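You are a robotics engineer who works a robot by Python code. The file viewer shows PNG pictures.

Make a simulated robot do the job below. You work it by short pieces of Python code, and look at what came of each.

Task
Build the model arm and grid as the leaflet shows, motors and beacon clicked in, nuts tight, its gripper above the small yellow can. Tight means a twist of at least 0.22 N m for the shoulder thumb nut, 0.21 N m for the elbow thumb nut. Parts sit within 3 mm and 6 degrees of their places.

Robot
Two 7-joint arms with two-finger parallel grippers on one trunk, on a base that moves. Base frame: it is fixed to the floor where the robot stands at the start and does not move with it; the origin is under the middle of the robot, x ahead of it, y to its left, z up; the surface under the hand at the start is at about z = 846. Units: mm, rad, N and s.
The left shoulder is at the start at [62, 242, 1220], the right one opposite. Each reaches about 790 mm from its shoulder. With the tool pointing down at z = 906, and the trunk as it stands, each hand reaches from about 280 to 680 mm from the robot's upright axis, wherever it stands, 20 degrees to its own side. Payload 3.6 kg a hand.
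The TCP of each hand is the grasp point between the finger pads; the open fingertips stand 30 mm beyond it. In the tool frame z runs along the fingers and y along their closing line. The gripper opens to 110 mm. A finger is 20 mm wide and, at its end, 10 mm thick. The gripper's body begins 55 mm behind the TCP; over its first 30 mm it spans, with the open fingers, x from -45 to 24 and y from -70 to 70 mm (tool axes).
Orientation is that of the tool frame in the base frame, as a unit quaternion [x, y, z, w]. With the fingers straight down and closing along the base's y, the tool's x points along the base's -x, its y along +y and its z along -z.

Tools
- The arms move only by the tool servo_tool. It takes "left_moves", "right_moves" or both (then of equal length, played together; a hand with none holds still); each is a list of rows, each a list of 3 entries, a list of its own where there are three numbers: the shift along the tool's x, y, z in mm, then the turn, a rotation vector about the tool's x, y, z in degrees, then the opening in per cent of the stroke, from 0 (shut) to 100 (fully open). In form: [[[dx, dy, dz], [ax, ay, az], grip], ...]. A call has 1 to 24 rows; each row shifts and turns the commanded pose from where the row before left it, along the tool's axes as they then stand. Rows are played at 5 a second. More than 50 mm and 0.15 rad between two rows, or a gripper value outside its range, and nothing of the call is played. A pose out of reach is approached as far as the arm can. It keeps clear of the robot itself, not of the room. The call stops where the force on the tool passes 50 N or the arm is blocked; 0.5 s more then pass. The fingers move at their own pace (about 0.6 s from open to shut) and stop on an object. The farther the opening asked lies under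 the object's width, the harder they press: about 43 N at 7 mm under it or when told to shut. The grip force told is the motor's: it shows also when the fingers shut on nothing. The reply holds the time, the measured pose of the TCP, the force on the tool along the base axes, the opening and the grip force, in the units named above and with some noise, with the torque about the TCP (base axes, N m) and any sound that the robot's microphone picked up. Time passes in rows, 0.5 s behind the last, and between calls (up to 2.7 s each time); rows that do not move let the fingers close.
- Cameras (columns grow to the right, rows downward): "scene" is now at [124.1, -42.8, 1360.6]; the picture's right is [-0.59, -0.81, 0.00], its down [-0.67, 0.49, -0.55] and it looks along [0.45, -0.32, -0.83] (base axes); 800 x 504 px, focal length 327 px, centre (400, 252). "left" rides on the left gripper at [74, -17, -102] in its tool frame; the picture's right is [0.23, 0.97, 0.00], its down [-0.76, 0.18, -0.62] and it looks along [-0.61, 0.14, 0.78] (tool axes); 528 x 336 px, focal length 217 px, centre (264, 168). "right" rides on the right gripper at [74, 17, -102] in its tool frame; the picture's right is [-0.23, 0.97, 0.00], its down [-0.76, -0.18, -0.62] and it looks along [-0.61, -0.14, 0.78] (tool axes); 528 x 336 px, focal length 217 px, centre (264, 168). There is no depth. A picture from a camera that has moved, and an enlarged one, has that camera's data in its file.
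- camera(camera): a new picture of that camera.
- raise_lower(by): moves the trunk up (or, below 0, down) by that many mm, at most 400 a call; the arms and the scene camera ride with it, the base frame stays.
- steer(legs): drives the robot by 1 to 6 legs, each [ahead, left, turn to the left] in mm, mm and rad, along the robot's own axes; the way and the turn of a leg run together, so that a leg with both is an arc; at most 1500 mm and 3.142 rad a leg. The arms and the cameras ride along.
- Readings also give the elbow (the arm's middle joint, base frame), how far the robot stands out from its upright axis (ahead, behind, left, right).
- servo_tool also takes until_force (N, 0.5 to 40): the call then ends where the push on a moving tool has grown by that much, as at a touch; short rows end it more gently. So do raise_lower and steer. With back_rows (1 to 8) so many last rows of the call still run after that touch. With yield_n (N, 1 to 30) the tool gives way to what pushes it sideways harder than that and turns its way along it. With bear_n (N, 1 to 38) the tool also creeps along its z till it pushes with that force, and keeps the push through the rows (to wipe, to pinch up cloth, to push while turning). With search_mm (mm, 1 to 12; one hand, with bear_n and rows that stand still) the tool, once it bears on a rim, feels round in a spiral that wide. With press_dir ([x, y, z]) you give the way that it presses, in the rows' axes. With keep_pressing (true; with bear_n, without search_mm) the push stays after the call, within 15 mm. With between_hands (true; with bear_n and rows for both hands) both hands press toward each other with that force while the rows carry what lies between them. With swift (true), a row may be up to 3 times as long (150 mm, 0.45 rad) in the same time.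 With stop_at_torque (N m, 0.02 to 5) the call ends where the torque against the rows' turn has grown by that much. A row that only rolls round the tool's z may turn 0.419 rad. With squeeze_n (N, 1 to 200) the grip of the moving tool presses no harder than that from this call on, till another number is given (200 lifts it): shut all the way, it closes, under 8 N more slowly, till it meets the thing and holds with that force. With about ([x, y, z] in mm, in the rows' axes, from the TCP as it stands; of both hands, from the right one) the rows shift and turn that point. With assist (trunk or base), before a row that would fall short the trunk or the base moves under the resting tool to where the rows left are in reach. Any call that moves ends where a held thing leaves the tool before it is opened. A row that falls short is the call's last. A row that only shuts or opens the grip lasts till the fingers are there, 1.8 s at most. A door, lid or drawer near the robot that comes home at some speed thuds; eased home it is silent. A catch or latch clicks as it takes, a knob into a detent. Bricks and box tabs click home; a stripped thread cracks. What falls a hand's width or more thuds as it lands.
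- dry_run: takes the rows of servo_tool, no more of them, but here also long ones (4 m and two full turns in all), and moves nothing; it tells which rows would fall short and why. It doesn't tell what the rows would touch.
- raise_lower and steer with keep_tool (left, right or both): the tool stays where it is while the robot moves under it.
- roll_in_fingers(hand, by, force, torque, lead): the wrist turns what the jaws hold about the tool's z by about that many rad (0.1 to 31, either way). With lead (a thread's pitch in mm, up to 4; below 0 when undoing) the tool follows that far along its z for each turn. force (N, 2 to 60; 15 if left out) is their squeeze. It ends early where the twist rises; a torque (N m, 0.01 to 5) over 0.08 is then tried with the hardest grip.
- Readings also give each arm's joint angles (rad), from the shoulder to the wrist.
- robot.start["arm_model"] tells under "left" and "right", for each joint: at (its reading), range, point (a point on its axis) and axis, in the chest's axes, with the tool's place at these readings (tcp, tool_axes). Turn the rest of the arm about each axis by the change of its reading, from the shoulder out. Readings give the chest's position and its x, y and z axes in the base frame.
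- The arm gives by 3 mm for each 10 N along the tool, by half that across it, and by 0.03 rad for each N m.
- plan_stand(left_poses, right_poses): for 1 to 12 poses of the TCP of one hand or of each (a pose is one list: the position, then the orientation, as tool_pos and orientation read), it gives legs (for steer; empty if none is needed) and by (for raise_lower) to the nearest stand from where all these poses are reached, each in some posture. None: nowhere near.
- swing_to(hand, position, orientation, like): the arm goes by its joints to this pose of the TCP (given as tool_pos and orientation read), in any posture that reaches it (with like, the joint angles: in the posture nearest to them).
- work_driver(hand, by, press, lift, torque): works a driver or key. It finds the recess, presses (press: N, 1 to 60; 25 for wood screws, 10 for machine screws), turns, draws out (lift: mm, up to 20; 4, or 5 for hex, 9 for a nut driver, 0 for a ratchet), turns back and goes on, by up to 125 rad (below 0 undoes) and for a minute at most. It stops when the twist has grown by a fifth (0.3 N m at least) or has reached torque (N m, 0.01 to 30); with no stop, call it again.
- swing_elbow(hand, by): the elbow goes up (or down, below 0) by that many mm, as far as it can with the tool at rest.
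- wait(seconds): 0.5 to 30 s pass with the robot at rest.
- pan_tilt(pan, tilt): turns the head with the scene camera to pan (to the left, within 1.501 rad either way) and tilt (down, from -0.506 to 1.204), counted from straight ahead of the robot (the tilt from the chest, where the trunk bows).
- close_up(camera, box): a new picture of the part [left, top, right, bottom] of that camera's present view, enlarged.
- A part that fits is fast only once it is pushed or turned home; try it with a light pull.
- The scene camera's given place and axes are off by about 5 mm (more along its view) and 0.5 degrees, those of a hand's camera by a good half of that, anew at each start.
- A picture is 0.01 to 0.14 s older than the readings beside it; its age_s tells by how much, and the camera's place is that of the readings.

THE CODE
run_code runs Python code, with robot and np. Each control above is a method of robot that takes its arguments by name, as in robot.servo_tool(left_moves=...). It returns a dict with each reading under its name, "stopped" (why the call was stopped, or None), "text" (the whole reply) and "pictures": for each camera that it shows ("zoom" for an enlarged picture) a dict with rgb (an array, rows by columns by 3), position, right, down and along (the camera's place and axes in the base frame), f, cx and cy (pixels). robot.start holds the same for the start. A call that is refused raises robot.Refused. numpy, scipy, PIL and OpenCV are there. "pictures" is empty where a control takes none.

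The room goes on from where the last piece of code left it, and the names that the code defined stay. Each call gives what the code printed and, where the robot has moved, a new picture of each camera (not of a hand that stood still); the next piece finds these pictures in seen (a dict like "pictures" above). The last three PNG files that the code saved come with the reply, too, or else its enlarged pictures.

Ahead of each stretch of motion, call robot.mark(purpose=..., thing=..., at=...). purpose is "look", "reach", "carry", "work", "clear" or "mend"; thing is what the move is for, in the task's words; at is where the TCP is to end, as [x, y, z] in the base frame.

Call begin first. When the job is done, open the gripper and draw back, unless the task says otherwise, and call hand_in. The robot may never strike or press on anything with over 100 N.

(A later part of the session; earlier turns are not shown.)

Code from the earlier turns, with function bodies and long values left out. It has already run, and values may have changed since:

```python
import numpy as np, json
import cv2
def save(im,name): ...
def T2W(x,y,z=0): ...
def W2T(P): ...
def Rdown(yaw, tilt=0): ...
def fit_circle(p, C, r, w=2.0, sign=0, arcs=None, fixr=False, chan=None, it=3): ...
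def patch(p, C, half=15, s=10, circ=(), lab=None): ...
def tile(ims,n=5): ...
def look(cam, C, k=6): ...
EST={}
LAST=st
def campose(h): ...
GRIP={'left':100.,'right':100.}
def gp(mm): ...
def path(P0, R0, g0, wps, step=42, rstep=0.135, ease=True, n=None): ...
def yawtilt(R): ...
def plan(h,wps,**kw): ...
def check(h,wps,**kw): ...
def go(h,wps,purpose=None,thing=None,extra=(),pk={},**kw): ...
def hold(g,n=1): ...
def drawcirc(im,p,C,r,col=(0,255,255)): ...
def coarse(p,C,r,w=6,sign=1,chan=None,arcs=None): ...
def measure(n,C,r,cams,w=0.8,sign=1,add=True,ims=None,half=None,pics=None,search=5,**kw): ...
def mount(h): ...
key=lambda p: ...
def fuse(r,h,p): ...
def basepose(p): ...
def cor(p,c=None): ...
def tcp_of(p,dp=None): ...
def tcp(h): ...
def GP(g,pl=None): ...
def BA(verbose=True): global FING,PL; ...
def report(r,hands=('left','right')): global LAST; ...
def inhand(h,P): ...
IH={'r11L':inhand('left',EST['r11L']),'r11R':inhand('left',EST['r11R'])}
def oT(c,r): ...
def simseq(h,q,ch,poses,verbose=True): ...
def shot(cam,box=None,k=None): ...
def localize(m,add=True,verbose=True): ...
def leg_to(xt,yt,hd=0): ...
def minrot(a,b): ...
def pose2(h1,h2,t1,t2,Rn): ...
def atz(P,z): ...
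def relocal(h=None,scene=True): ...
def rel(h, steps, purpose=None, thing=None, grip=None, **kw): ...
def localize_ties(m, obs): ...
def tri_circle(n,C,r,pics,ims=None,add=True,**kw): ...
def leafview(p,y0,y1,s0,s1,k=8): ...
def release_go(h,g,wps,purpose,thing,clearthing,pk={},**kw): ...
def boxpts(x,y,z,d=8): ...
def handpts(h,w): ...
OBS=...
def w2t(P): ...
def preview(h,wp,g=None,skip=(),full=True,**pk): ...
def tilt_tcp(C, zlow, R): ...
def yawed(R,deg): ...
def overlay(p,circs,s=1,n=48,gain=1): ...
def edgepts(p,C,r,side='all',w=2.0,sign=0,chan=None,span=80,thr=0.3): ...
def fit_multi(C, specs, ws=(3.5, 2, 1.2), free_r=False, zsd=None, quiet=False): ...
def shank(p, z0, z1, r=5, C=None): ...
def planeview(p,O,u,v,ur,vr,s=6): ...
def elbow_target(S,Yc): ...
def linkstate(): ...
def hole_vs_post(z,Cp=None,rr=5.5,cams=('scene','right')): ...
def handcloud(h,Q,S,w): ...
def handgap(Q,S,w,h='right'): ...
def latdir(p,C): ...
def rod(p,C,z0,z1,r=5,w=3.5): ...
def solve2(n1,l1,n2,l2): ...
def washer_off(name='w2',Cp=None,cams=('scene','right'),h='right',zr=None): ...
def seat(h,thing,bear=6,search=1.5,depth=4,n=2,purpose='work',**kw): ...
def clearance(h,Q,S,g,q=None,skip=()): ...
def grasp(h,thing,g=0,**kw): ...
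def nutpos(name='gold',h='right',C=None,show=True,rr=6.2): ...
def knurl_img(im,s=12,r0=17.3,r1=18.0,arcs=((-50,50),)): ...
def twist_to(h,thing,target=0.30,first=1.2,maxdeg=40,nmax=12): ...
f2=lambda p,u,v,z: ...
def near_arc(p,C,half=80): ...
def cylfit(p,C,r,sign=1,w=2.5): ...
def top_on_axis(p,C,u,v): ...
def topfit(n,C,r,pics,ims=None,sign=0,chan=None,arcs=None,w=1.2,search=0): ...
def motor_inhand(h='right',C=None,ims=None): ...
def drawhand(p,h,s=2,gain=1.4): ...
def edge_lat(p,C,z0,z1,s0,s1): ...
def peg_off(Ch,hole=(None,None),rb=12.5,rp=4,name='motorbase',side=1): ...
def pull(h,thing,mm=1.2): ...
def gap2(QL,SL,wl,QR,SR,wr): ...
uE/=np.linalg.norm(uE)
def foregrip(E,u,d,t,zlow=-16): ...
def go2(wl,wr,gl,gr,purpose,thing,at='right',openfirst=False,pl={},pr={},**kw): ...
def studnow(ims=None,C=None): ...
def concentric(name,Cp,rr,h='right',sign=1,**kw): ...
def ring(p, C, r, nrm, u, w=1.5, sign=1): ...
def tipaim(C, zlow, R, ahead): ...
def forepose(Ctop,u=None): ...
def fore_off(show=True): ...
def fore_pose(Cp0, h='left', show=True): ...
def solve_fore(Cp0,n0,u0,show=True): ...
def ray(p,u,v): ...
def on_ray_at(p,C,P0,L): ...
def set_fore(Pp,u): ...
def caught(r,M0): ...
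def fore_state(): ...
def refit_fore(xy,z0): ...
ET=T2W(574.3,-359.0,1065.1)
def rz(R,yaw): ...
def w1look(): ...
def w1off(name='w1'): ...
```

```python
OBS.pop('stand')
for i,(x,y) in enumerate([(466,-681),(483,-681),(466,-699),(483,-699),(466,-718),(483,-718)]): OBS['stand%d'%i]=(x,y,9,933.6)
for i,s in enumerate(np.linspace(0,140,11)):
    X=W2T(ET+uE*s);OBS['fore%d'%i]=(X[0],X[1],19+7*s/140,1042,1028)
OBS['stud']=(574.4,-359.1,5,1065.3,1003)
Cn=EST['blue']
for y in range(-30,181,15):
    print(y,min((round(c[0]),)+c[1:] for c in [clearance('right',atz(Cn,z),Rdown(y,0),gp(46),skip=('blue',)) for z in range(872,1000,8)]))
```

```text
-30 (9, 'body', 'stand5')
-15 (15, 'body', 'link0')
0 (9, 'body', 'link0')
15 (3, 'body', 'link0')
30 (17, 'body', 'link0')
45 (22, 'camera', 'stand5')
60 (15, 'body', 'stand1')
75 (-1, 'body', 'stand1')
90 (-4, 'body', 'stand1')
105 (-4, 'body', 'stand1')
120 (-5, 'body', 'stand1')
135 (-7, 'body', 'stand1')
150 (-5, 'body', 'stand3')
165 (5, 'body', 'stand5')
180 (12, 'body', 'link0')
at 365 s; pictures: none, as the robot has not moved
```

```python
P,R=tcp('right');Rn=Rdown(45,0);Cn=atz(EST['blue'],854.5)
wp=[(P+T2W(2,-3,46),None,gp(46),20),(T2W(570,-480,1112),Rdown(-20,3),gp(46),60),(T2W(556,-655,1085),Rdown(32,0),gp(44),50),(atz(Cn,985),Rn,gp(44),30),(atz(Cn,898),Rn,gp(44))]
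preview('right',wp,g=gp(46));print([round(handgap(a,b,46)) for a,b,g in path(P,R,gp(46),wp)])
```

```text
[ 577. -361. 1096.] [ 2.08  0.68 -1.84  1.9   2.34 -1.82  2.62] 0.0 [ 428. -600. 1310.] 18 ('finger', 'stud')
[ 577. -377. 1118.] [ 2.12  0.72 -1.82  1.9   2.41 -1.87  2.53] 0.0 [ 416. -612. 1316.] 24 ('finger', 'stud')
[ 575. -406. 1117.] [ 2.1   0.82 -1.79  1.92  2.4  -1.91  2.37] 0.0 [ 401. -635. 1304.] 27 ('finger', 'stud')
[ 573. -435. 1115.] [ 2.07  0.91 -1.76  1.94  2.39 -1.95  2.19] 0.0 [ 385. -655. 1291.] 36 ('finger', 'motorU')
[ 571. -464. 1112.] [ 2.04  0.99 -1.73  1.94  2.39 -1.98  2.  ] 0.0 [ 367. -673. 1279.] 32 ('finger', 'motorU')
[ 569. -491. 1109.] [ 2.01  1.07 -1.7   1.93  2.39 -2.01  1.82] 0.0 [ 351. -686. 1268.] 29 ('finger', 'motorU')
[ 567. -516. 1106.] [ 1.98  1.13 -1.67  1.92  2.39 -2.04  1.63] 0.0 [ 338. -696. 1260.] 35 ('finger', 'cwU')
[ 565. -541. 1103.] [ 1.95  1.18 -1.65  1.89  2.39 -2.06  1.44] 0.0 [ 324. -704. 1252.] 30 ('finger', 'cwU')
[ 563. -565. 1099.] [ 1.92  1.23 -1.62  1.86  2.38 -2.08  1.25] 0.0 [ 312. -711. 1246.] 27 ('finger', 'cwU')
[ 561. -590. 1095.] [ 1.89  1.27 -1.6   1.83  2.38 -2.1   1.05] 0.0 [ 301. -716. 1240.] 24 ('finger', 'cwU')
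[ 559. -615. 1091.] [ 1.86  1.31 -1.57  1.78  2.37 -2.11  0.85] 0.0 [ 291. -720. 1236.] 27 ('finger', 'cwU')
[ 558. -635. 1082.] [ 1.83  1.33 -1.56  1.75  2.35 -2.11  0.65] 0.0 [ 284. -723. 1231.] 33 ('elbow', 'right wall')
[ 557. -654. 1061.] [ 1.76  1.36 -1.55  1.71  2.28 -2.04  0.43] 0.0 [ 277. -725. 1224.] 31 ('elbow', 'right wall')
[ 556. -663. 1023.] [ 1.66  1.37 -1.55  1.69  2.17 -1.9   0.23] 0.0 [ 274. -726. 1215.] 30 ('elbow', 'right wall')
[ 557. -667.  982.] [ 1.57  1.36 -1.57  1.67  2.08 -1.75  0.06] 0.0 [ 275. -726. 1206.] 30 ('elbow', 'right wall')
[ 557. -668.  942.] [ 1.49  1.34 -1.6   1.64  1.99 -1.61 -0.  ] 0.0 [ 280. -724. 1197.] 31 ('body', 'link0')
[ 557. -668.  912.] [ 1.44  1.32 -1.62  1.61  1.93 -1.51 -0.04] 0.0 [ 286. -721. 1189.] 29 ('finger', 'blue')
[ 557. -668.  898.] [ 1.41  1.3  -1.63  1.59  1.91 -1.47 -0.06] 0.0 [ 289. -720. 1184.] 16 ('finger', 'blue')
18 every row is in reach
[41, 53, 53, 54, 57, 72, 93, 116, 128, 147, 171, 188, 198, 204, 213, 223, 227, 229]
at 365 s; pictures: scene
```

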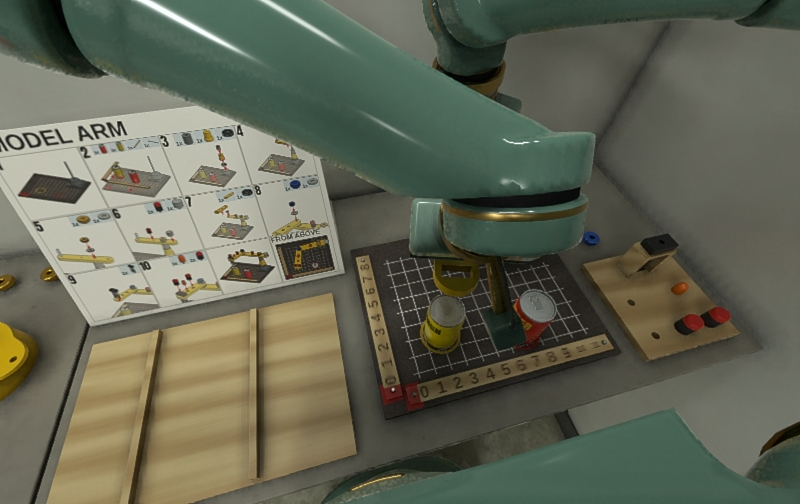

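```python
r=release_go('right',gp(46),wp,'reach','blue thumb nut','steel washer');print(r['left_force'],r['left_wrist_torque'])
try: relocal()
except Exception as e: print(e)
pR=look('right',Cn,5);pS=look('scene',Cn,6);ims=[]
fR=fit_circle(pR,coarse(pR,Cn,6.2,4,1,None,None),6.2,0.7,sign=1);print('blue',W2T(fR[0]),fR[1:],inhand('right',fR[0]))
pL=look('left',atz(ET,1044),6)
save(tile([np.clip(patch(pR,fR[0],22,12,[(fR[0],fR[1]),(fR[0],15)])*1.6,0,255).astype(np.uint8),np.clip(patch(pS,Cn,22,12,[(Cn,6.2)])*1.6,0,255).astype(np.uint8)]),'t.png');save(overlay(pL,[(atz(ET,1042),17)],s=2,gain=1.6),'b.png')
```

```text
right T [ 557.18 -667.57  898.7 ] read-fk [-0.22  1.14  1.26] ytr (45.14, 0.08, -0.04) F [-0.9, -0.1, -0.1] M [0.0, 0.0, -0.02] w 44.4 0.0
   q [ 1.38  1.3  -1.6   1.59  1.91 -1.48 -0.06] elbow [ 287. -719. 1183.] sw 79
t 370.2 out [495.0, 313.0, 306.0, 593.0] chest z 1219.1
   off aim [0.38 0.43 0.7 ] [ 0.01 -0.09  0.14]
[1.0, 0.2, 0.5] [-0.01, -0.05, 0.04]
scene 44 pts; dp [ 0.22 -0.16  0.06] [-0.01 -0.    0.  ] rms 0.23
blue [ 557.29 -667.28  854.5 ] (np.float64(5.989549581552802), 0.09727468988066112) [-0.22  0.15 44.2 ]
at 370 s; pictures: scene, right, t.png, b.png
```

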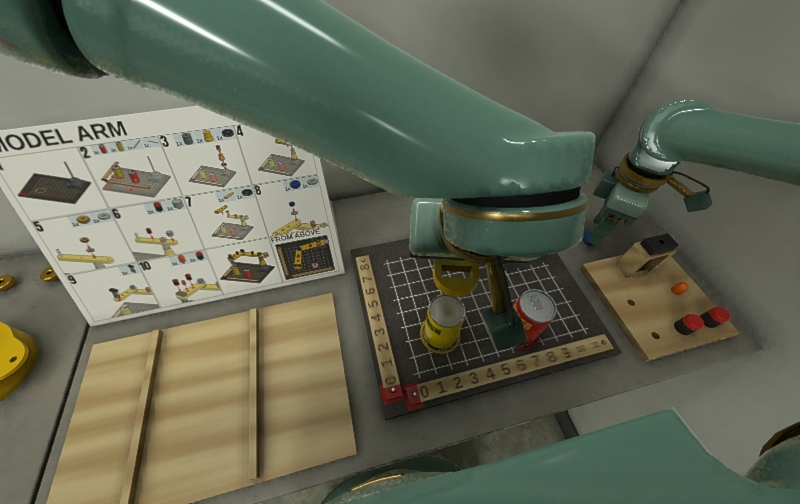

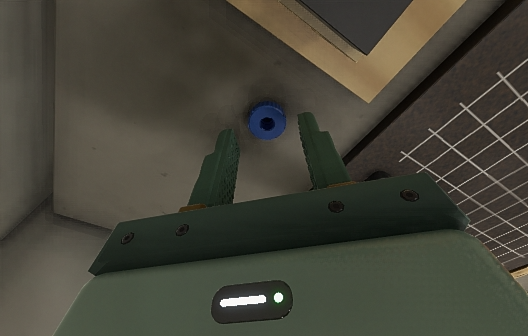

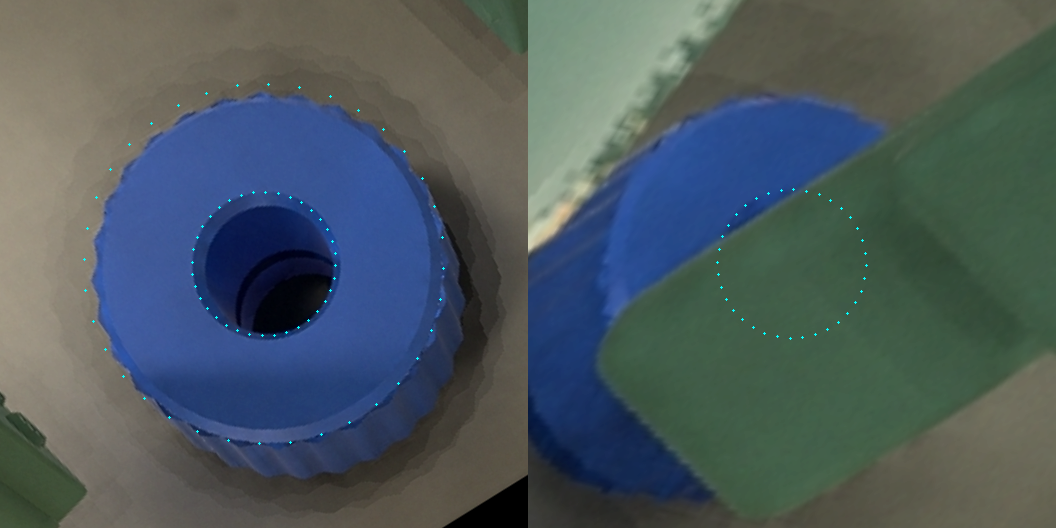

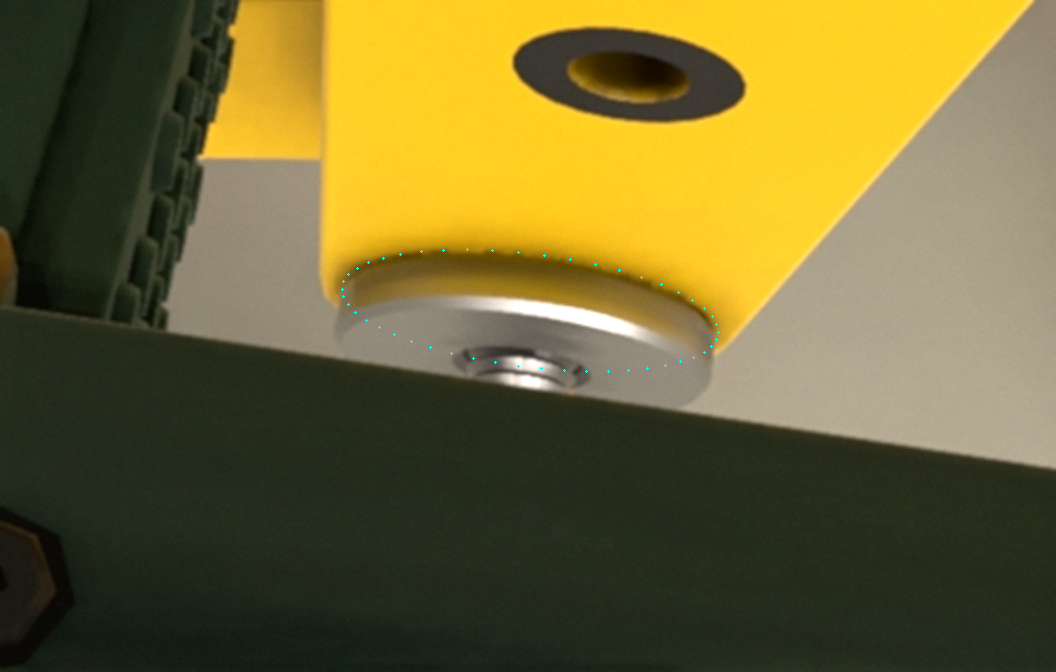

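```python
Cn=T2W(557.1,-667.5,854.5)
r=go('right',[(atz(Cn,873.6),Rn,gp(39))],'reach','blue thumb nut',pk=dict(n=4))
def nut_inhand(C,rr=6.15):
    p=look('right',C,5);f=fit_circle(p,coarse(p,C,rr,2.5,1,None,None),rr,0.5,sign=1,fixr=True);print('nut',W2T(f[0]),round(f[2],2),'in hand',inhand('right',f[0]))
    save(np.clip(patch(p,f[0],24,16,[(f[0],rr),(f[0],14.6)])*1.6,0,255).astype(np.uint8),'t.png');return f[0]
C=nut_inhand(Cn)
```

```text
right T [ 557.51 -666.62  871.37] read-fk [-0.03 -0.5  -0.34] ytr (45.13, 0.04, -0.04) F [0.0, 0.0, 0.2] M [0.01, 0.0, 0.0] w 38.8 0.1
   q [ 1.33  1.27 -1.61  1.55  1.86 -1.4  -0.09] elbow [ 293. -717. 1172.] sw 77
t 371.3 out [496.0, 313.0, 306.0, 590.0] chest z 1219.1
   off aim [ 0.41  0.88 -2.23] [-0.01 -0.05  0.13]
nut [ 557.4  -668.25  854.5 ] 0.05 in hand [ 1.25 -1.06 16.87]
at 371 s; pictures: scene, right, t.png
```

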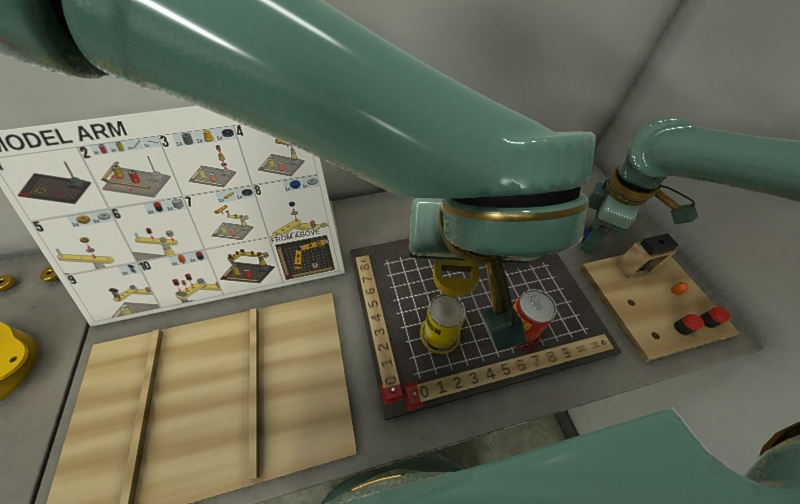

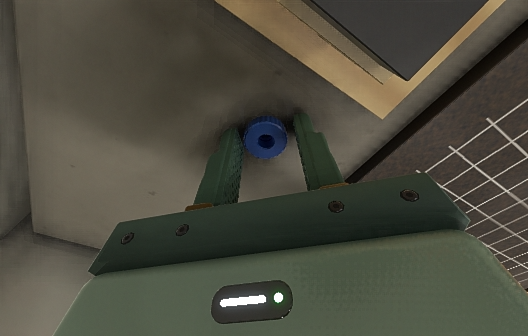

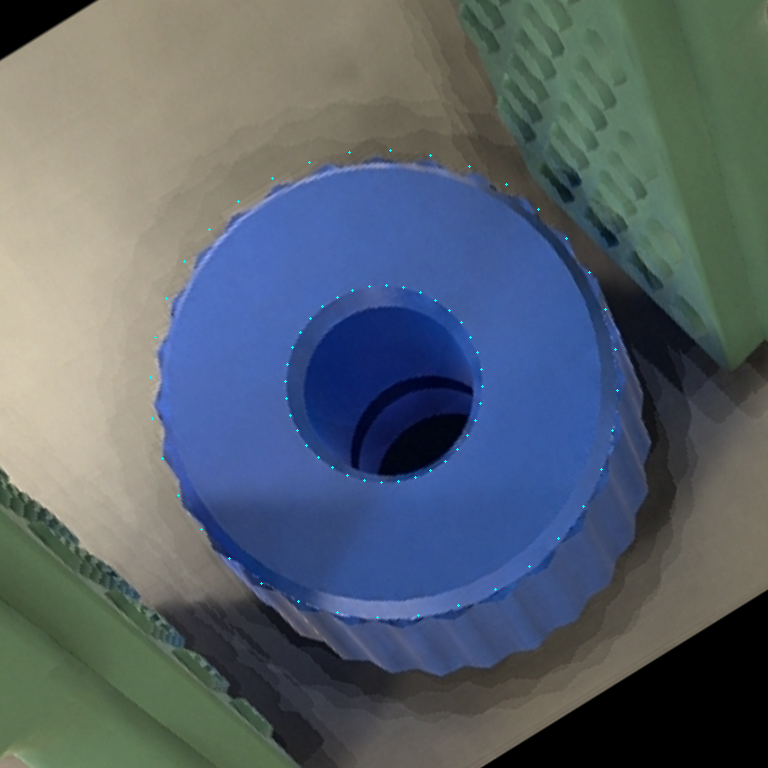

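```python
def depth_by_size(C,rtrue,sign=1):
    p=look('right',C,6);f=fit_circle(p,C,rtrue,0.4,sign=sign);O=p['position'];X=O+(f[0]-O)*rtrue/f[1];print('r',round(f[1],3),round(f[2],3),'by size',W2T(X),'in hand',inhand('right',X));return X
X=depth_by_size(C,6.164);e=inhand('right',X);e=(e+np.array([1.25,-1.06,16.87]))/2
P,R=tcp('right');robot.mark(purpose='reach',thing='blue thumb nut',at=[float(v) for v in P])
r=robot.servo_tool(right_moves=[[[float(e[0]*0.8),float(e[1]*0.7),-1.3],[0,0,0],gp(35)]]+hold(0));GRIP['right']=0;report(r,('right',))
C=nut_inhand(Cn);X=depth_by_size(C,6.164);IH['blue']=inhand('right',(C+X)/2)
P,R=tcp('right');Rp=Rdown(150,0);Q=atz(ET,1065.2+14.5+10)-Rp@IH['blue']
wp=[(atz(P,1000)+T2W(-4,0),Rdown(48,0),0,40),(T2W(550,-640,1105),Rdown(70,0),0,60),(Q+T2W(0,-25,16),Rdown(143,0),0,18),(Q,Rp,0)]
OBS.pop('blue');preview('right',wp,g=gp(29));print([round(handgap(a,b,29)) for a,b,g in path(P,R,0,wp)])
```

```text
r 5.977 0.084 by size [ 559.57 -666.85  850.61] in hand [-1.28 -1.61 20.76]
right T [ 558.05 -666.94  872.96] read-fk [1.57 0.93 0.26] ytr (45.13, 0.03, 0.03) F [0.3, 0.5, -0.2] M [0.0, -0.01, -0.01] w 27.1 43.0
   q [ 1.33  1.27 -1.61  1.55  1.87 -1.4  -0.1 ] elbow [ 294. -715. 1174.] sw 77
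t 372.0 out [496.0, 313.0, 306.0, 590.0] chest z 1219.1
nut [ 558.65 -666.61  854.5 ] 0.1 in hand [-0.65 -0.2  18.46]
r 6.101 0.074 by size [ 559.35 -666.16  853.2 ] in hand [-1.47 -0.38 19.76]
[ 557. -667.  895.] [ 1.37  1.3  -1.59  1.58  1.9  -1.47 -0.07] 0.0 [ 289. -719. 1181.] 31 ('shell', 'link0')
[ 556. -667.  936.] [ 1.45  1.34 -1.57  1.64  1.98 -1.6  -0.03] 0.0 [ 280. -724. 1193.] 32 ('body', 'link0')
[ 555. -666.  977.] [ 1.53  1.37 -1.54  1.68  2.06 -1.74  0.02] 0.0 [ 274. -726. 1203.] 30 ('elbow', 'right wall')
[ 553. -662. 1016.] [ 1.6   1.38 -1.5   1.71  2.16 -1.89  0.04] 0.0 [ 271. -727. 1211.] 29 ('elbow', 'right wall')
[ 552. -654. 1052.] [ 1.68  1.37 -1.47  1.73  2.26 -2.03  0.01] 0.0 [ 273. -727. 1218.] 29 ('elbow', 'right wall')
[ 552. -639. 1082.] [ 1.74  1.35 -1.45  1.76  2.36 -2.15 -0.01] 0.0 [ 279. -725. 1225.] 31 ('elbow', 'right wall')
[ 553. -619. 1099.] [ 1.77  1.32 -1.44  1.79  2.42 -2.22 -0.03] 0.0 [ 288. -722. 1229.] 34 ('elbow', 'right wall')
[ 554. -599. 1107.] [ 1.79  1.28 -1.43  1.81  2.46 -2.24 -0.08] 0.0 [ 298. -718. 1232.] 38 ('finger', 'cwU')
[ 557. -574. 1110.] [ 1.79  1.24 -1.42  1.85  2.48 -2.25 -0.13] 0.0 [ 311. -712. 1234.] 38 ('finger', 'cwU')
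[ 559. -547. 1112.] [ 1.79  1.19 -1.41  1.87  2.49 -2.25 -0.18] 0.0 [ 326. -705. 1235.] 40 ('finger', 'cwU')
[ 562. -521. 1114.] [ 1.78  1.13 -1.4   1.89  2.5  -2.26 -0.23] 0.0 [ 342. -696. 1236.] 44 ('finger', 'post')
[ 564. -495. 1116.] [ 1.78  1.07 -1.39  1.9   2.51 -2.26 -0.28] 0.0 [ 358. -686. 1237.] 44 ('finger', 'motorU')
[ 567. -468. 1118.] [ 1.77  1.   -1.38  1.91  2.52 -2.27 -0.34] 0.0 [ 375. -674. 1238.] 38 ('finger', 'motorU')
[ 569. -442. 1120.] [ 1.77  0.93 -1.36  1.9   2.53 -2.28 -0.4 ] 0.0 [ 392. -659. 1239.] 40 ('finger', 'motorU')
[ 572. -416. 1122.] [ 1.76  0.85 -1.35  1.89  2.53 -2.29 -0.46] 0.0 [ 409. -643. 1239.] 43 ('finger', 'motorU')
[ 574. -390. 1123.] [ 1.75  0.78 -1.33  1.87  2.54 -2.3  -0.52] 0.0 [ 425. -626. 1238.] 30 ('finger', 'stud')
[ 575. -369. 1115.] [ 1.71  0.72 -1.32  1.87  2.51 -2.3  -0.58] 0.0 [ 436. -612. 1230.] 20 ('finger', 'stud')
[ 575. -360. 1109.] [ 1.69  0.7  -1.31  1.86  2.49 -2.3  -0.6 ] 0.0 [ 441. -606. 1225.] 14 ('finger', 'stud')
18 every row is in reach
[228, 223, 213, 200, 191, 180, 168, 156, 140, 124, 109, 95, 83, 73, 65, 62, 58, 55]
at 372 s; pictures: scene, right, t.png
```

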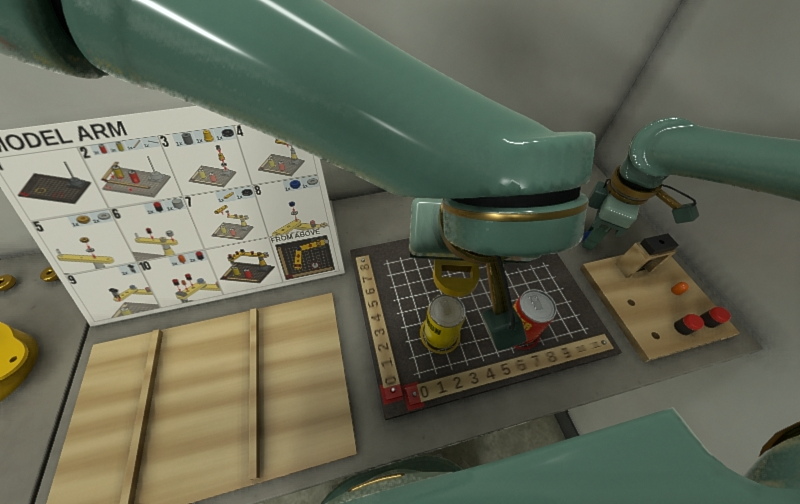

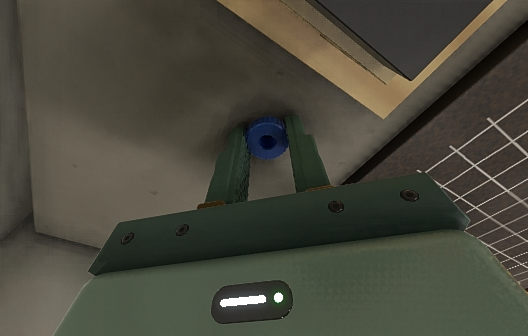

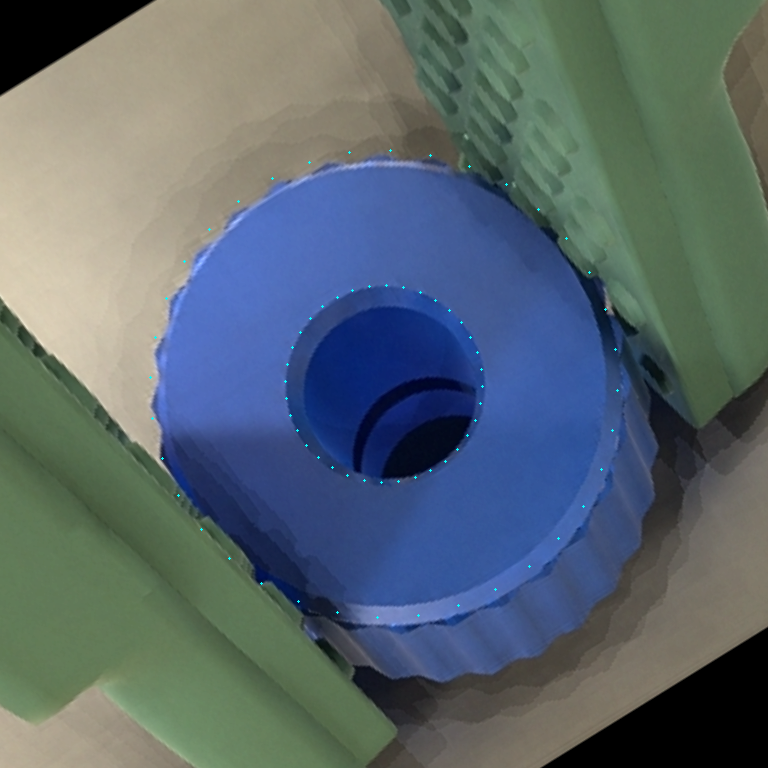

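```python
def centred(h,C):
    # a round thing is centred between the pads: slide along the camera's ray to tool y = 0
    O=inhand(h,cor(campose(h))['position']);X=inhand(h,C);return O+(X-O)*(0-O[1])/(X[1]-O[1])
IH['blue']=centred('right',C);print(IH['blue'])
Q=atz(ET,1065.2+14.5+10)-Rp@IH['blue'];wp[-2]=(Q+T2W(0,-25,16),Rdown(143,0),0,18);wp[-1]=(Q,Rp,0)
r=go('right',wp,'carry','blue thumb nut');print(r['left_force'],r['left_wrist_torque'])
relocal('right',scene=False);P,R=tcp('right');C=P+R@IH['blue'];print('nut-stud',W2T(C-ET))
pR=look('right',C-[0,0,22],4)
save(overlay(pR,[(C,6.15),(ET,3.95,(255,0,0)),(atz(ET,1047),6.3,(255,0,0)),(atz(ET,1047),16.2,(0,255,0))],s=3,gain=1.6),'a.png')
```

```text
[ 0.36  0.   16.82]
right T [ 573.74 -359.91 1104.28] read-fk [-0.92  0.02 -0.71] ytr (149.82, -0.24, 0.02) F [-0.7, 0.4, 0.1] M [0.03, 0.01, 0.03] w 27.1 42.7
   q [ 1.74  0.71 -1.37  1.88  2.46 -2.23 -0.64] elbow [ 438. -605. 1230.] sw 97
t 376.2 out [532.0, 313.0, 306.0, 490.0] chest z 1217.0
   off aim [-0.25 -1.09 -2.24] [-0.17 -0.18 -0.18]
[0.6, 0.8, -1.1] [-0.02, -0.05, -0.01]
right 39 pts; dp [0.13 0.45 0.14] [-0.05  0.03  0.04] rms 0.23
nut-stud [-0.73 -0.91 22.6 ]
at 376 s; pictures: scene, right, a.png
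```

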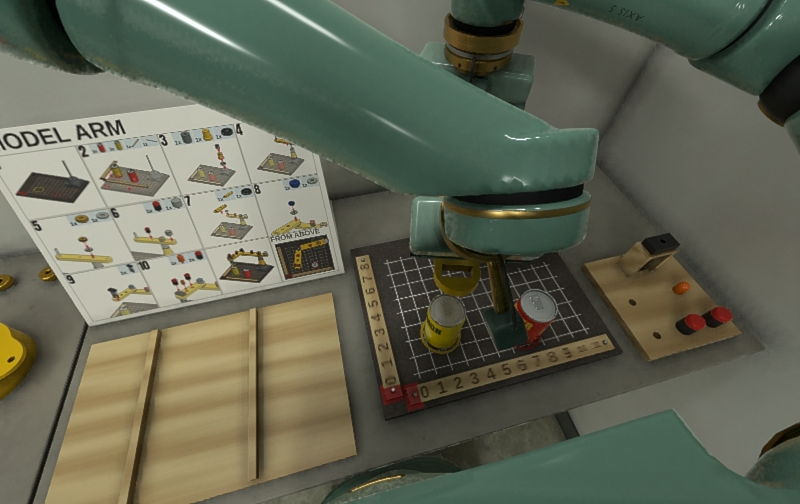

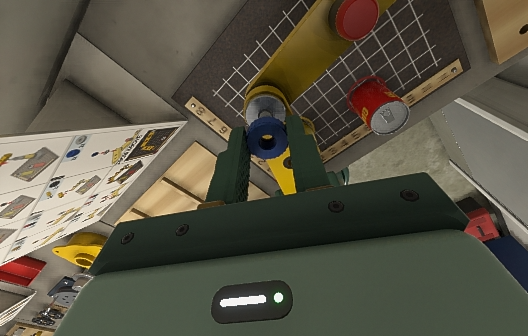

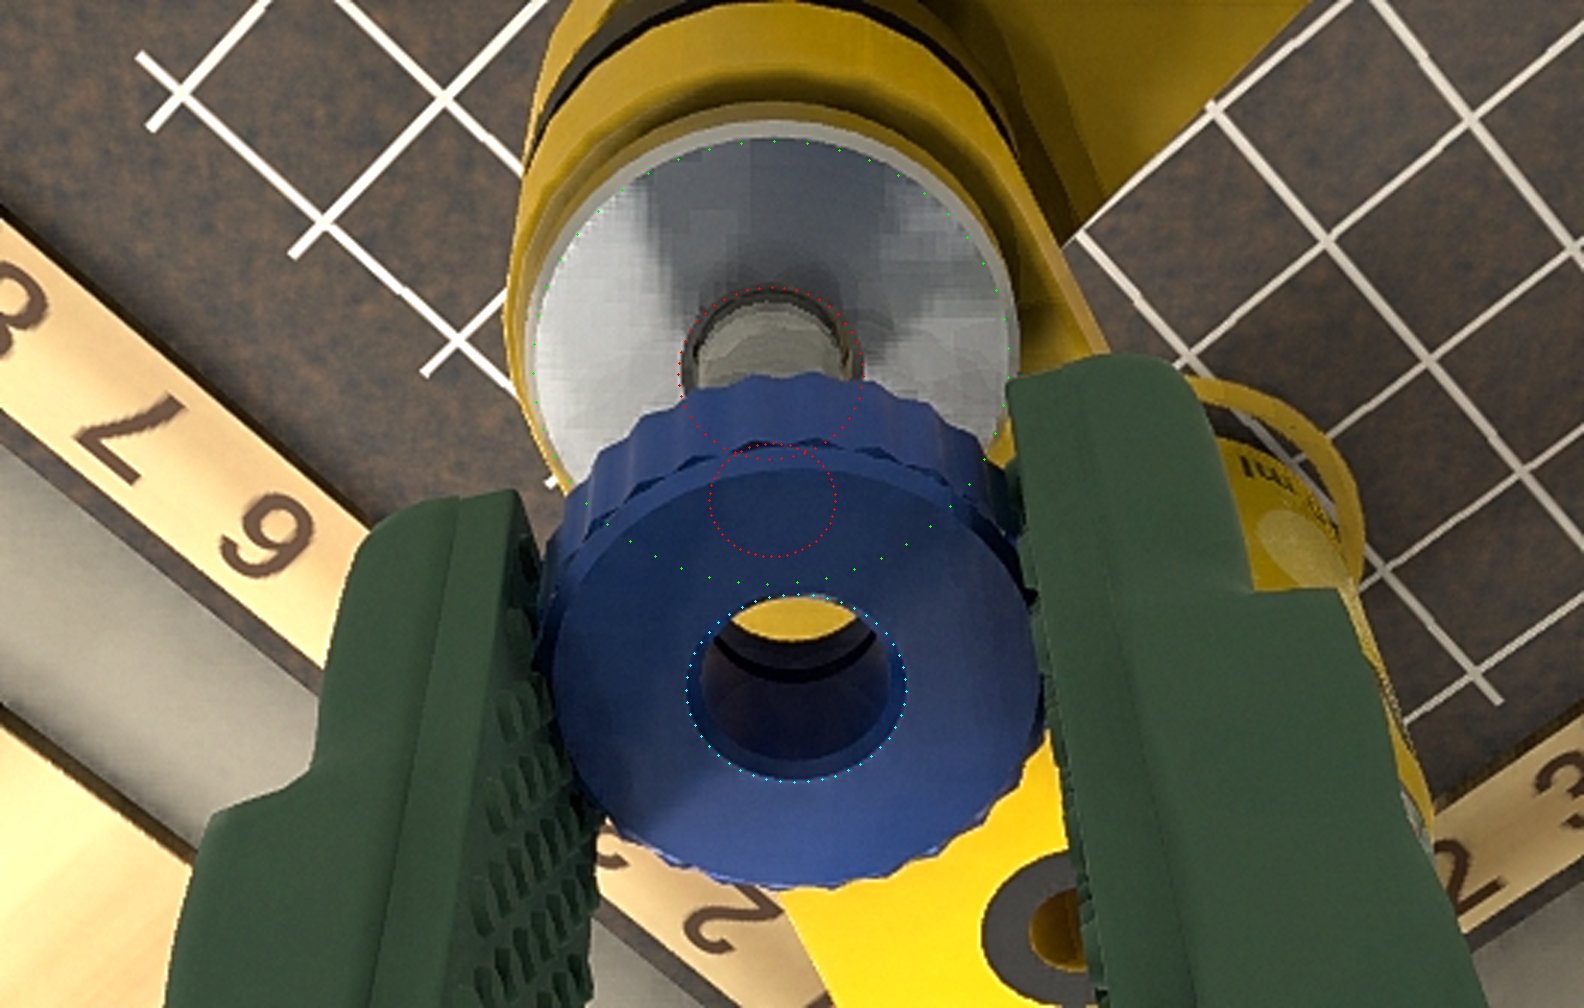

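```python
r=rel('right',[(0.6,0.75,-3.5),(0,0,-3.5),(0,0,-3),(0,0,-4),(0,0,-4),(0,0,-3),(0,0,-2)],'carry','blue thumb nut',until_force=4)
def bluelook():
    relocal('right',scene=False);P,R=tcp('right');C=P+R@IH['blue'];print('nut-stud',W2T(C-ET),'left',LAST['left_force'],LAST['left_wrist_torque'])
    pR=look('right',C,6);pL=look('left',atz(ET,1046),6)
    save(tile([np.clip(patch(pR,C,18,18,[(C,6.15),(ET,3.95)])*1.8,0,255).astype(np.uint8),overlay(pL,[(atz(ET,1042),17)],s=2,gain=1.6)]),'a.png')
bluelook()
```

```text
right T [ 574.96 -358.64 1083.16] read-fk [0.21 0.65 0.57] ytr (149.74, 0.02, 0.05) F [-0.1, 1.3, -0.5] M [-0.03, 0.07, -0.02] w 27.1 43.2
   q [ 1.67  0.71 -1.36  1.89  2.4  -2.2  -0.66] elbow [ 440. -611. 1219.] sw 98
t 378.1 out [534.0, 313.0, 306.0, 491.0] chest z 1217.0
   moved [  1.74   1.05 -21.35]
right 35 pts; dp [ 0.11  0.29 -0.6 ] [-0.01  0.04  0.04] rms 0.23
nut-stud [ 0.9  -0.07  1.9 ] left [-1.0, 0.9, 0.5] [-0.08, -0.19, 0.04]
at 378 s; pictures: scene, right
```

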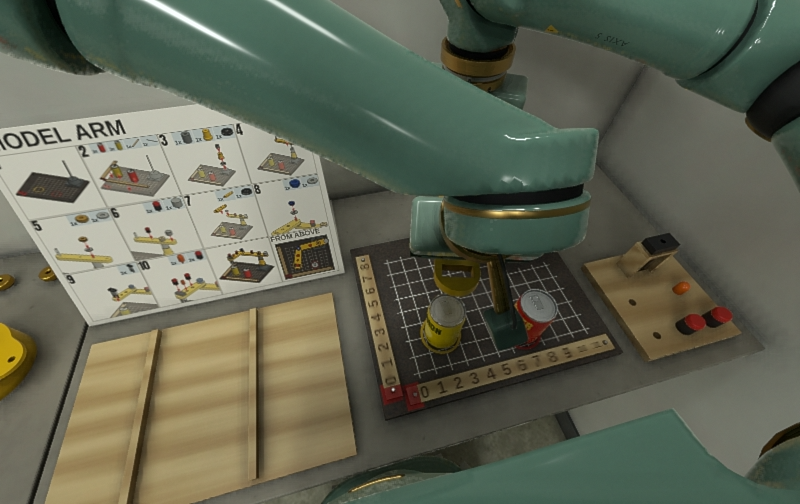

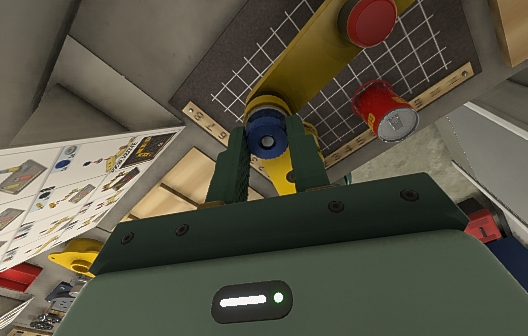

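```python
print(robot.dry_run(right_moves=[[[0,0,0],[0,0,23],0] for _ in range(9)])['text'],'|',robot.dry_run(right_moves=[[[0,0,0],[0,0,-20],0] for _ in range(4)])['text'])
P,R=tcp('right');d=R.T@T2W(-0.7,0.05,0)
rows=[[[float(d[0]),float(d[1]),0.5],[0,0,0],0]]+[[[0,0,0],[0,0,a],0] for a in (12,23,23,23,23,23,23,23,23,8)]
robot.mark(purpose='work',thing='blue thumb nut',at=[float(v) for v in P-[0,0,1]])
r=robot.servo_tool(right_moves=rows,bear_n=3,about=[0.35,0,24],squeeze_n=15);report(r)
def bluelook():
    try: relocal('right',scene=False)
    except Exception as e: print(e)
    P,R=tcp('right');p=look('right',ET,6)
    ft=fit_circle(p,coarse(p,ET,3.95,2,-1,None,None),3.95,0.5,sign=0,fixr=True);print('tip',W2T(ft[0]),round(ft[2],2),'in hand',inhand('right',ft[0]),'left',LAST['left_force'],LAST['left_wrist_torque'])
    pL=look('left',atz(ET,1046),6)
    save(np.hstack([cv2.resize(np.clip(patch(p,ft[0],18,18,[(ft[0],3.95)])*1.8,0,255).astype(np.uint8),(672,672)),overlay(pL,[(atz(ET,1042),17)],s=2,gain=1.6)]),'a.png');return ft[0]
T_=bluelook()
```

```text
every row is in reach | every row is in reach
left T [ 463.2  -324.57 1054.15] read-fk [-0.23  0.08  0.59] ytr (-17.2, 25.74, 0.39) F [0.5, -0.3, -1.7] M [-0.01, 0.0, 0.0] w 49.0 43.3
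   q [ 2.17 -0.25 -1.84  1.84 -2.06  1.4  -1.7 ] elbow [ 451.  -48. 1342.] sw 56
right T [ 575.29 -359.37 1082.14] read-fk [-0.54 -0.17  0.63] ytr (-54.44, 0.2, 0.02) F [1.5, 0.1, 1.7] M [0.0, -0.05, 0.03] w 28.0 14.6
   q [ 2.26  0.63 -2.12  1.89  2.4  -1.51  2.46] elbow [ 418. -590. 1346.] sw 63
t 380.7 out [513.0, 313.0, 306.0, 479.0] chest z 1217.0
right 30 pts; dp [-0.31 -0.11  0.13] [ 0.01  0.24 -0.62] rms 0.27
tip [ 575.2 -359.  1065.1] 0.0 in hand [ 0.41  0.02 16.84] left [0.5, -0.3, -1.7] [-0.01, 0.0, 0.0]
at 381 s; pictures: scene, right, a.png
```

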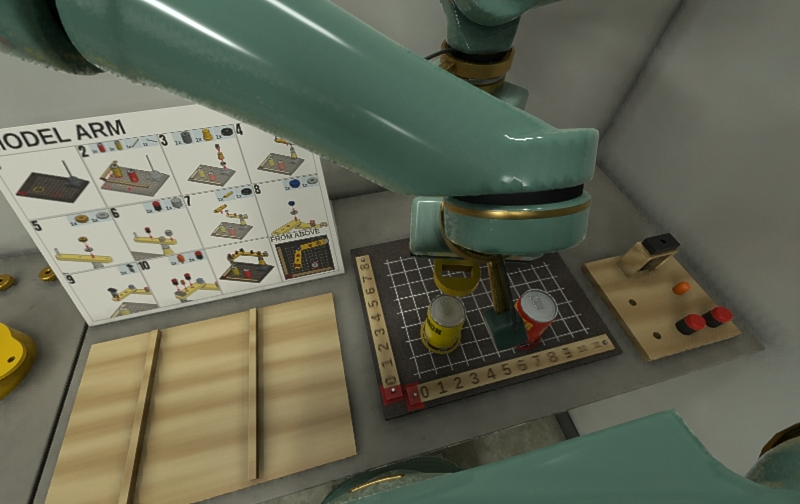

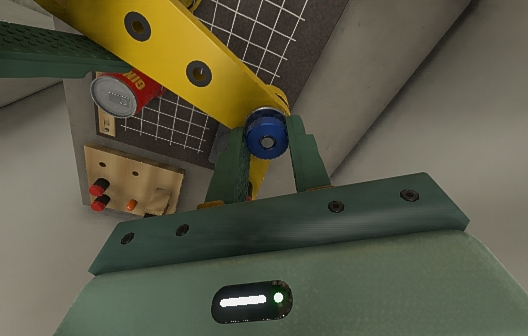

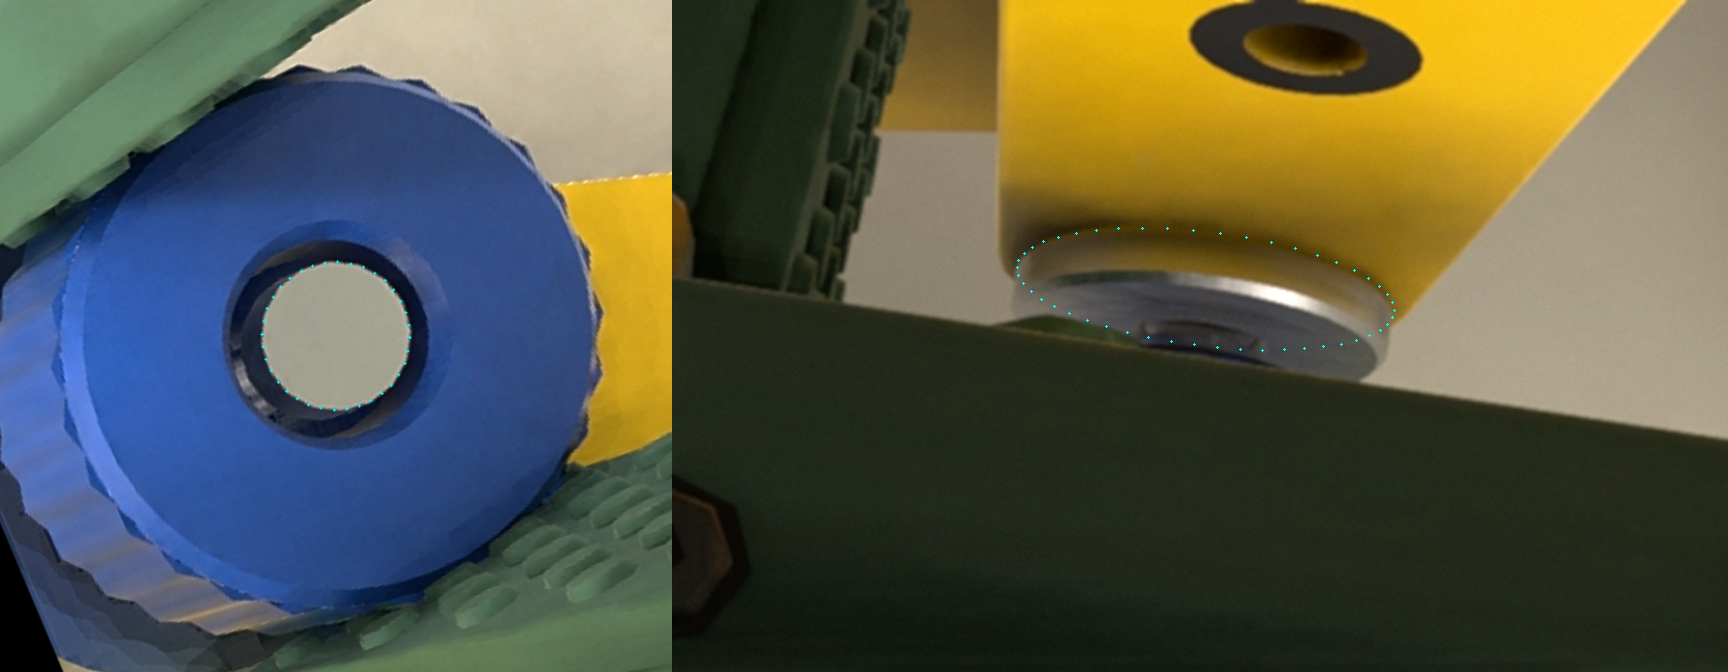

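```python
BACK=[14]+[23.5]*9+[14];FWD=[14]+[23.5]*9+[14]
def stroke(dx=0,dz=0):
    g=gp(37);P,R=tcp('right');robot.mark(purpose='work',thing='blue thumb nut',at=[float(v) for v in P])
    rows=hold(g)+([[[dx,0,dz],[0,0,0],g]] if dx or dz else [])+[[[0,0,0],[0,0,-a],g] for a in BACK]+hold(0)
    r=robot.servo_tool(right_moves=rows);GRIP['right']=0;report(r,('right',))
    r=robot.servo_tool(right_moves=[[[0,0,0],[0,0,a],0] for a in FWD],stop_at_torque=0.14);report(r,('right',));return r
print(robot.dry_run(right_moves=[[[0,0,0],[0,0,-a],0] for a in BACK])['text'])
r=stroke(0.4,0);T_=bluelook()
```

```text
every row is in reach
right T [ 573.91 -359.39 1081.2 ] read-fk [-1.35 -0.07  0.49] ytr (-174.87, 0.15, 0.21) F [-1.7, 0.2, 1.1] M [0.0, 0.02, -0.04] w 28.1 12.2
   q [ 1.61  0.7  -1.28  1.89  2.42 -2.29 -1.22] elbow [ 443. -607. 1202.] sw 101
t 384.9 out [555.0, 313.0, 306.0, 490.0] chest z 1217.0
right T [ 575.25 -359.7  1080.86] read-fk [ 0.29 -0.71 -0.31] ytr (-54.51, 0.03, 0.13) F [2.4, -0.4, -0.4] M [-0.01, 0.0, 0.07] w 28.1 12.8
   q [ 2.28  0.63 -2.13  1.89  2.4  -1.5   2.45] elbow [ 415. -591. 1347.] sw 63
t 387.5 out [514.0, 313.0, 306.0, 479.0] chest z 1215.6
right 30 pts; dp [-0.41 -0.3   0.37] [ 0.04  0.24 -0.49] rms 0.26
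tip [ 574.94 -359.   1065.1 ] 0.0 in hand [ 0.68  0.04 15.24] left [0.0, 0.6, -0.2] [-0.02, -0.03, -0.01]
at 388 s; pictures: scene, a.png
```

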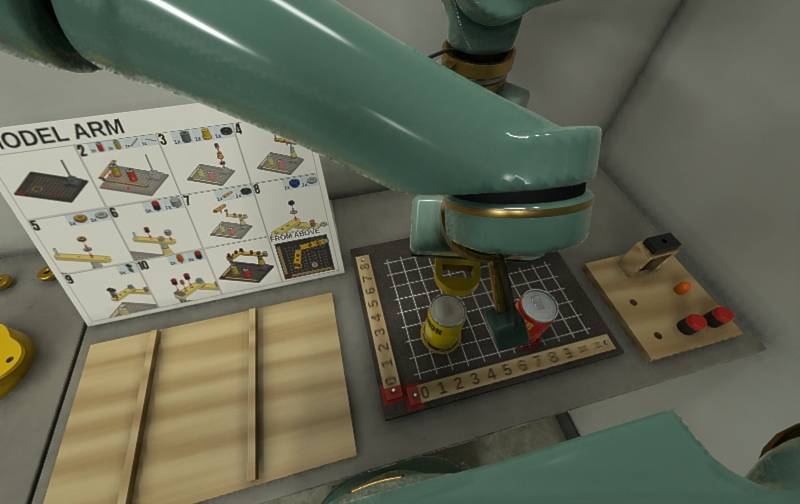

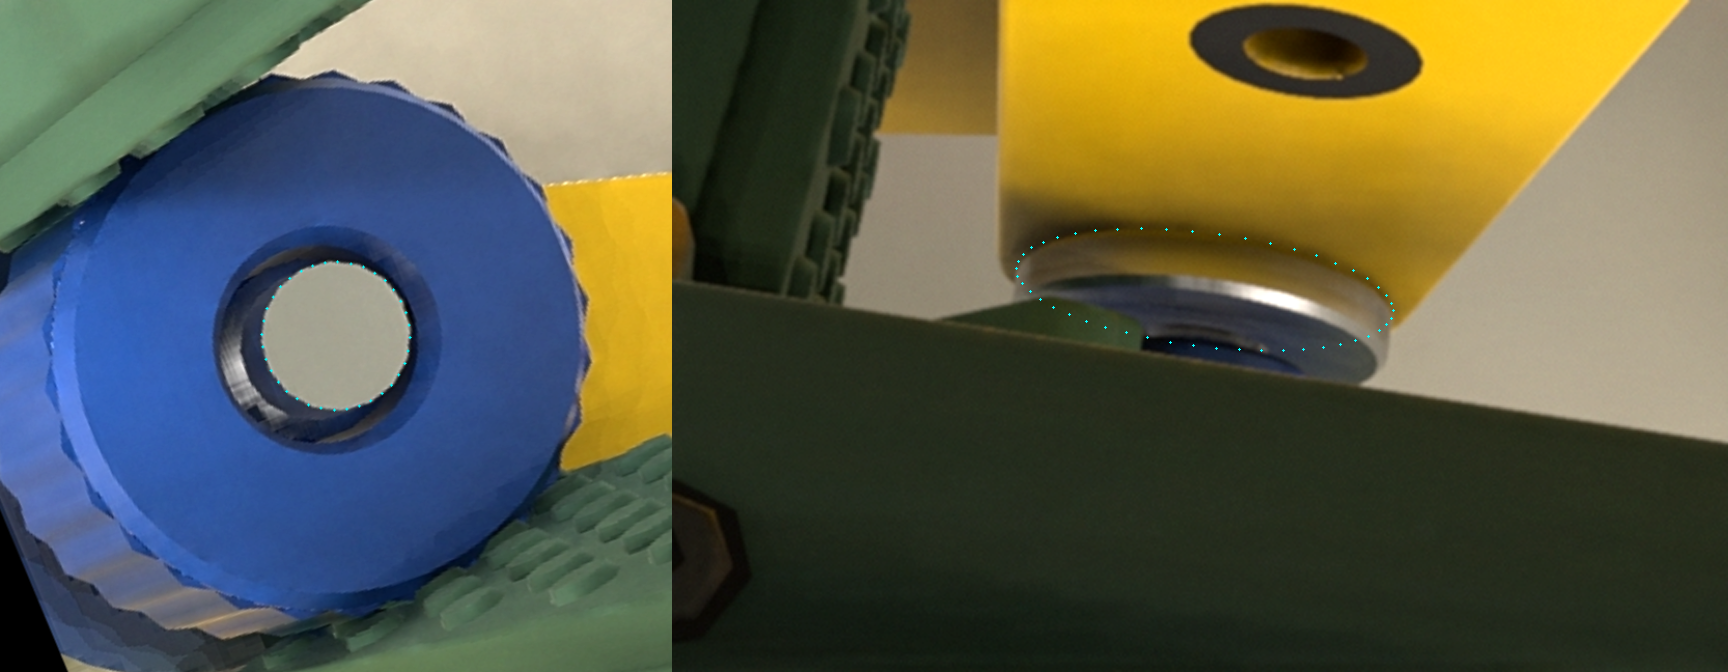

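```python
for k in range(3):
    z=tcp('right')[0][2]
    r=stroke(0.0,-0.6 if z<1081.3 else 0)
    if r['stopped']: break
T_=bluelook()
```

```text
right T [ 573.94 -359.34 1082.2 ] read-fk [ 1.34 -0.87 -0.24] ytr (-174.55, -0.15, 0.16) F [1.0, 0.0, -0.7] M [0.0, -0.01, 0.01] w 28.1 12.8
   q [ 1.59  0.69 -1.26  1.89  2.42 -2.32 -1.2 ] elbow [ 441. -605. 1199.] sw 102
t 392.3 out [554.0, 313.0, 306.0, 490.0] chest z 1217.3
right T [ 574.6  -359.99 1081.77] read-fk [ 0.88 -0.93  0.1 ] ytr (-54.43, -0.05, 0.16) F [4.0, 1.4, 0.1] M [0.05, -0.07, 0.02] w 28.0 11.9
   q [ 2.28  0.63 -2.13  1.89  2.4  -1.49  2.45] elbow [ 418. -589. 1352.] sw 63
t 395.0 out [513.0, 313.0, 307.0, 479.0] chest z 1216.9
right T [ 573.26 -358.75 1081.58] read-fk [ 1.31 -0.75 -1.71] ytr (-174.59, 0.17, 0.08) F [-0.7, 0.7, 2.2] M [0.01, 0.01, 0.03] w 28.0 12.6
   q [ 1.61  0.7  -1.27  1.89  2.43 -2.3  -1.21] elbow [ 441. -605. 1198.] sw 102
t 399.6 out [555.0, 313.0, 306.0, 490.0] chest z 1215.9
right T [ 574.15 -360.29 1081.28] read-fk [ 0.54 -0.61 -0.48] ytr (-54.45, 0.17, 0.18) F [1.6, 3.6, 0.4] M [0.03, 0.08, 0.02] w 27.8 12.7
   q [ 2.28  0.62 -2.14  1.89  2.4  -1.49  2.45] elbow [ 416. -586. 1351.] sw 62
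t 402.2 out [513.0, 313.0, 307.0, 478.0] chest z 1218.3
right T [ 572.42 -359.56 1083.03] read-fk [ 1.82  0.92 -0.77] ytr (-174.76, 0.01, -0.15) F [-1.3, 0.8, 1.0] M [-0.07, 0.05, -0.05] w 27.8 12.2
   q [ 1.6   0.7  -1.27  1.9   2.42 -2.29 -1.22] elbow [ 440. -608. 1201.] sw 102
t 406.5 out [553.0, 313.0, 306.0, 491.0] chest z 1218.8
STOPPED: stopped in row 9 (right hand): the torque grew by the amount asked; the commanded pose is now the measured one
   stopped in row 9 (right hand) : the torque grew by the amount asked; the commanded pose is now the measured one
right T [ 574.11 -359.27 1082.54] read-fk [-1.02  0.05 -0.8 ] ytr (16.27, 0.09, 0.06) F [-1.6, 0.8, 2.1] M [0.0, 0.06, -0.07] w 27.8 11.4
   q [ 2.1   0.7  -1.89  1.89  2.37 -1.71  1.36] elbow [ 426. -608. 1302.] sw 74
t 408.8 out [507.0, 313.0, 306.0, 491.0] chest z 1215.1
right 18 pts; dp [ 0.13 -0.37 -0.24] [ 0.05 -0.03  0.06] rms 0.22
tip [ 574.35 -358.95 1065.1 ] 0.0 in hand [-0.81  0.04 17.33] left [1.4, -0.3, -2.4] [-0.05, -0.01, 0.01]
at 409 s; pictures: scene, right, a.png
```

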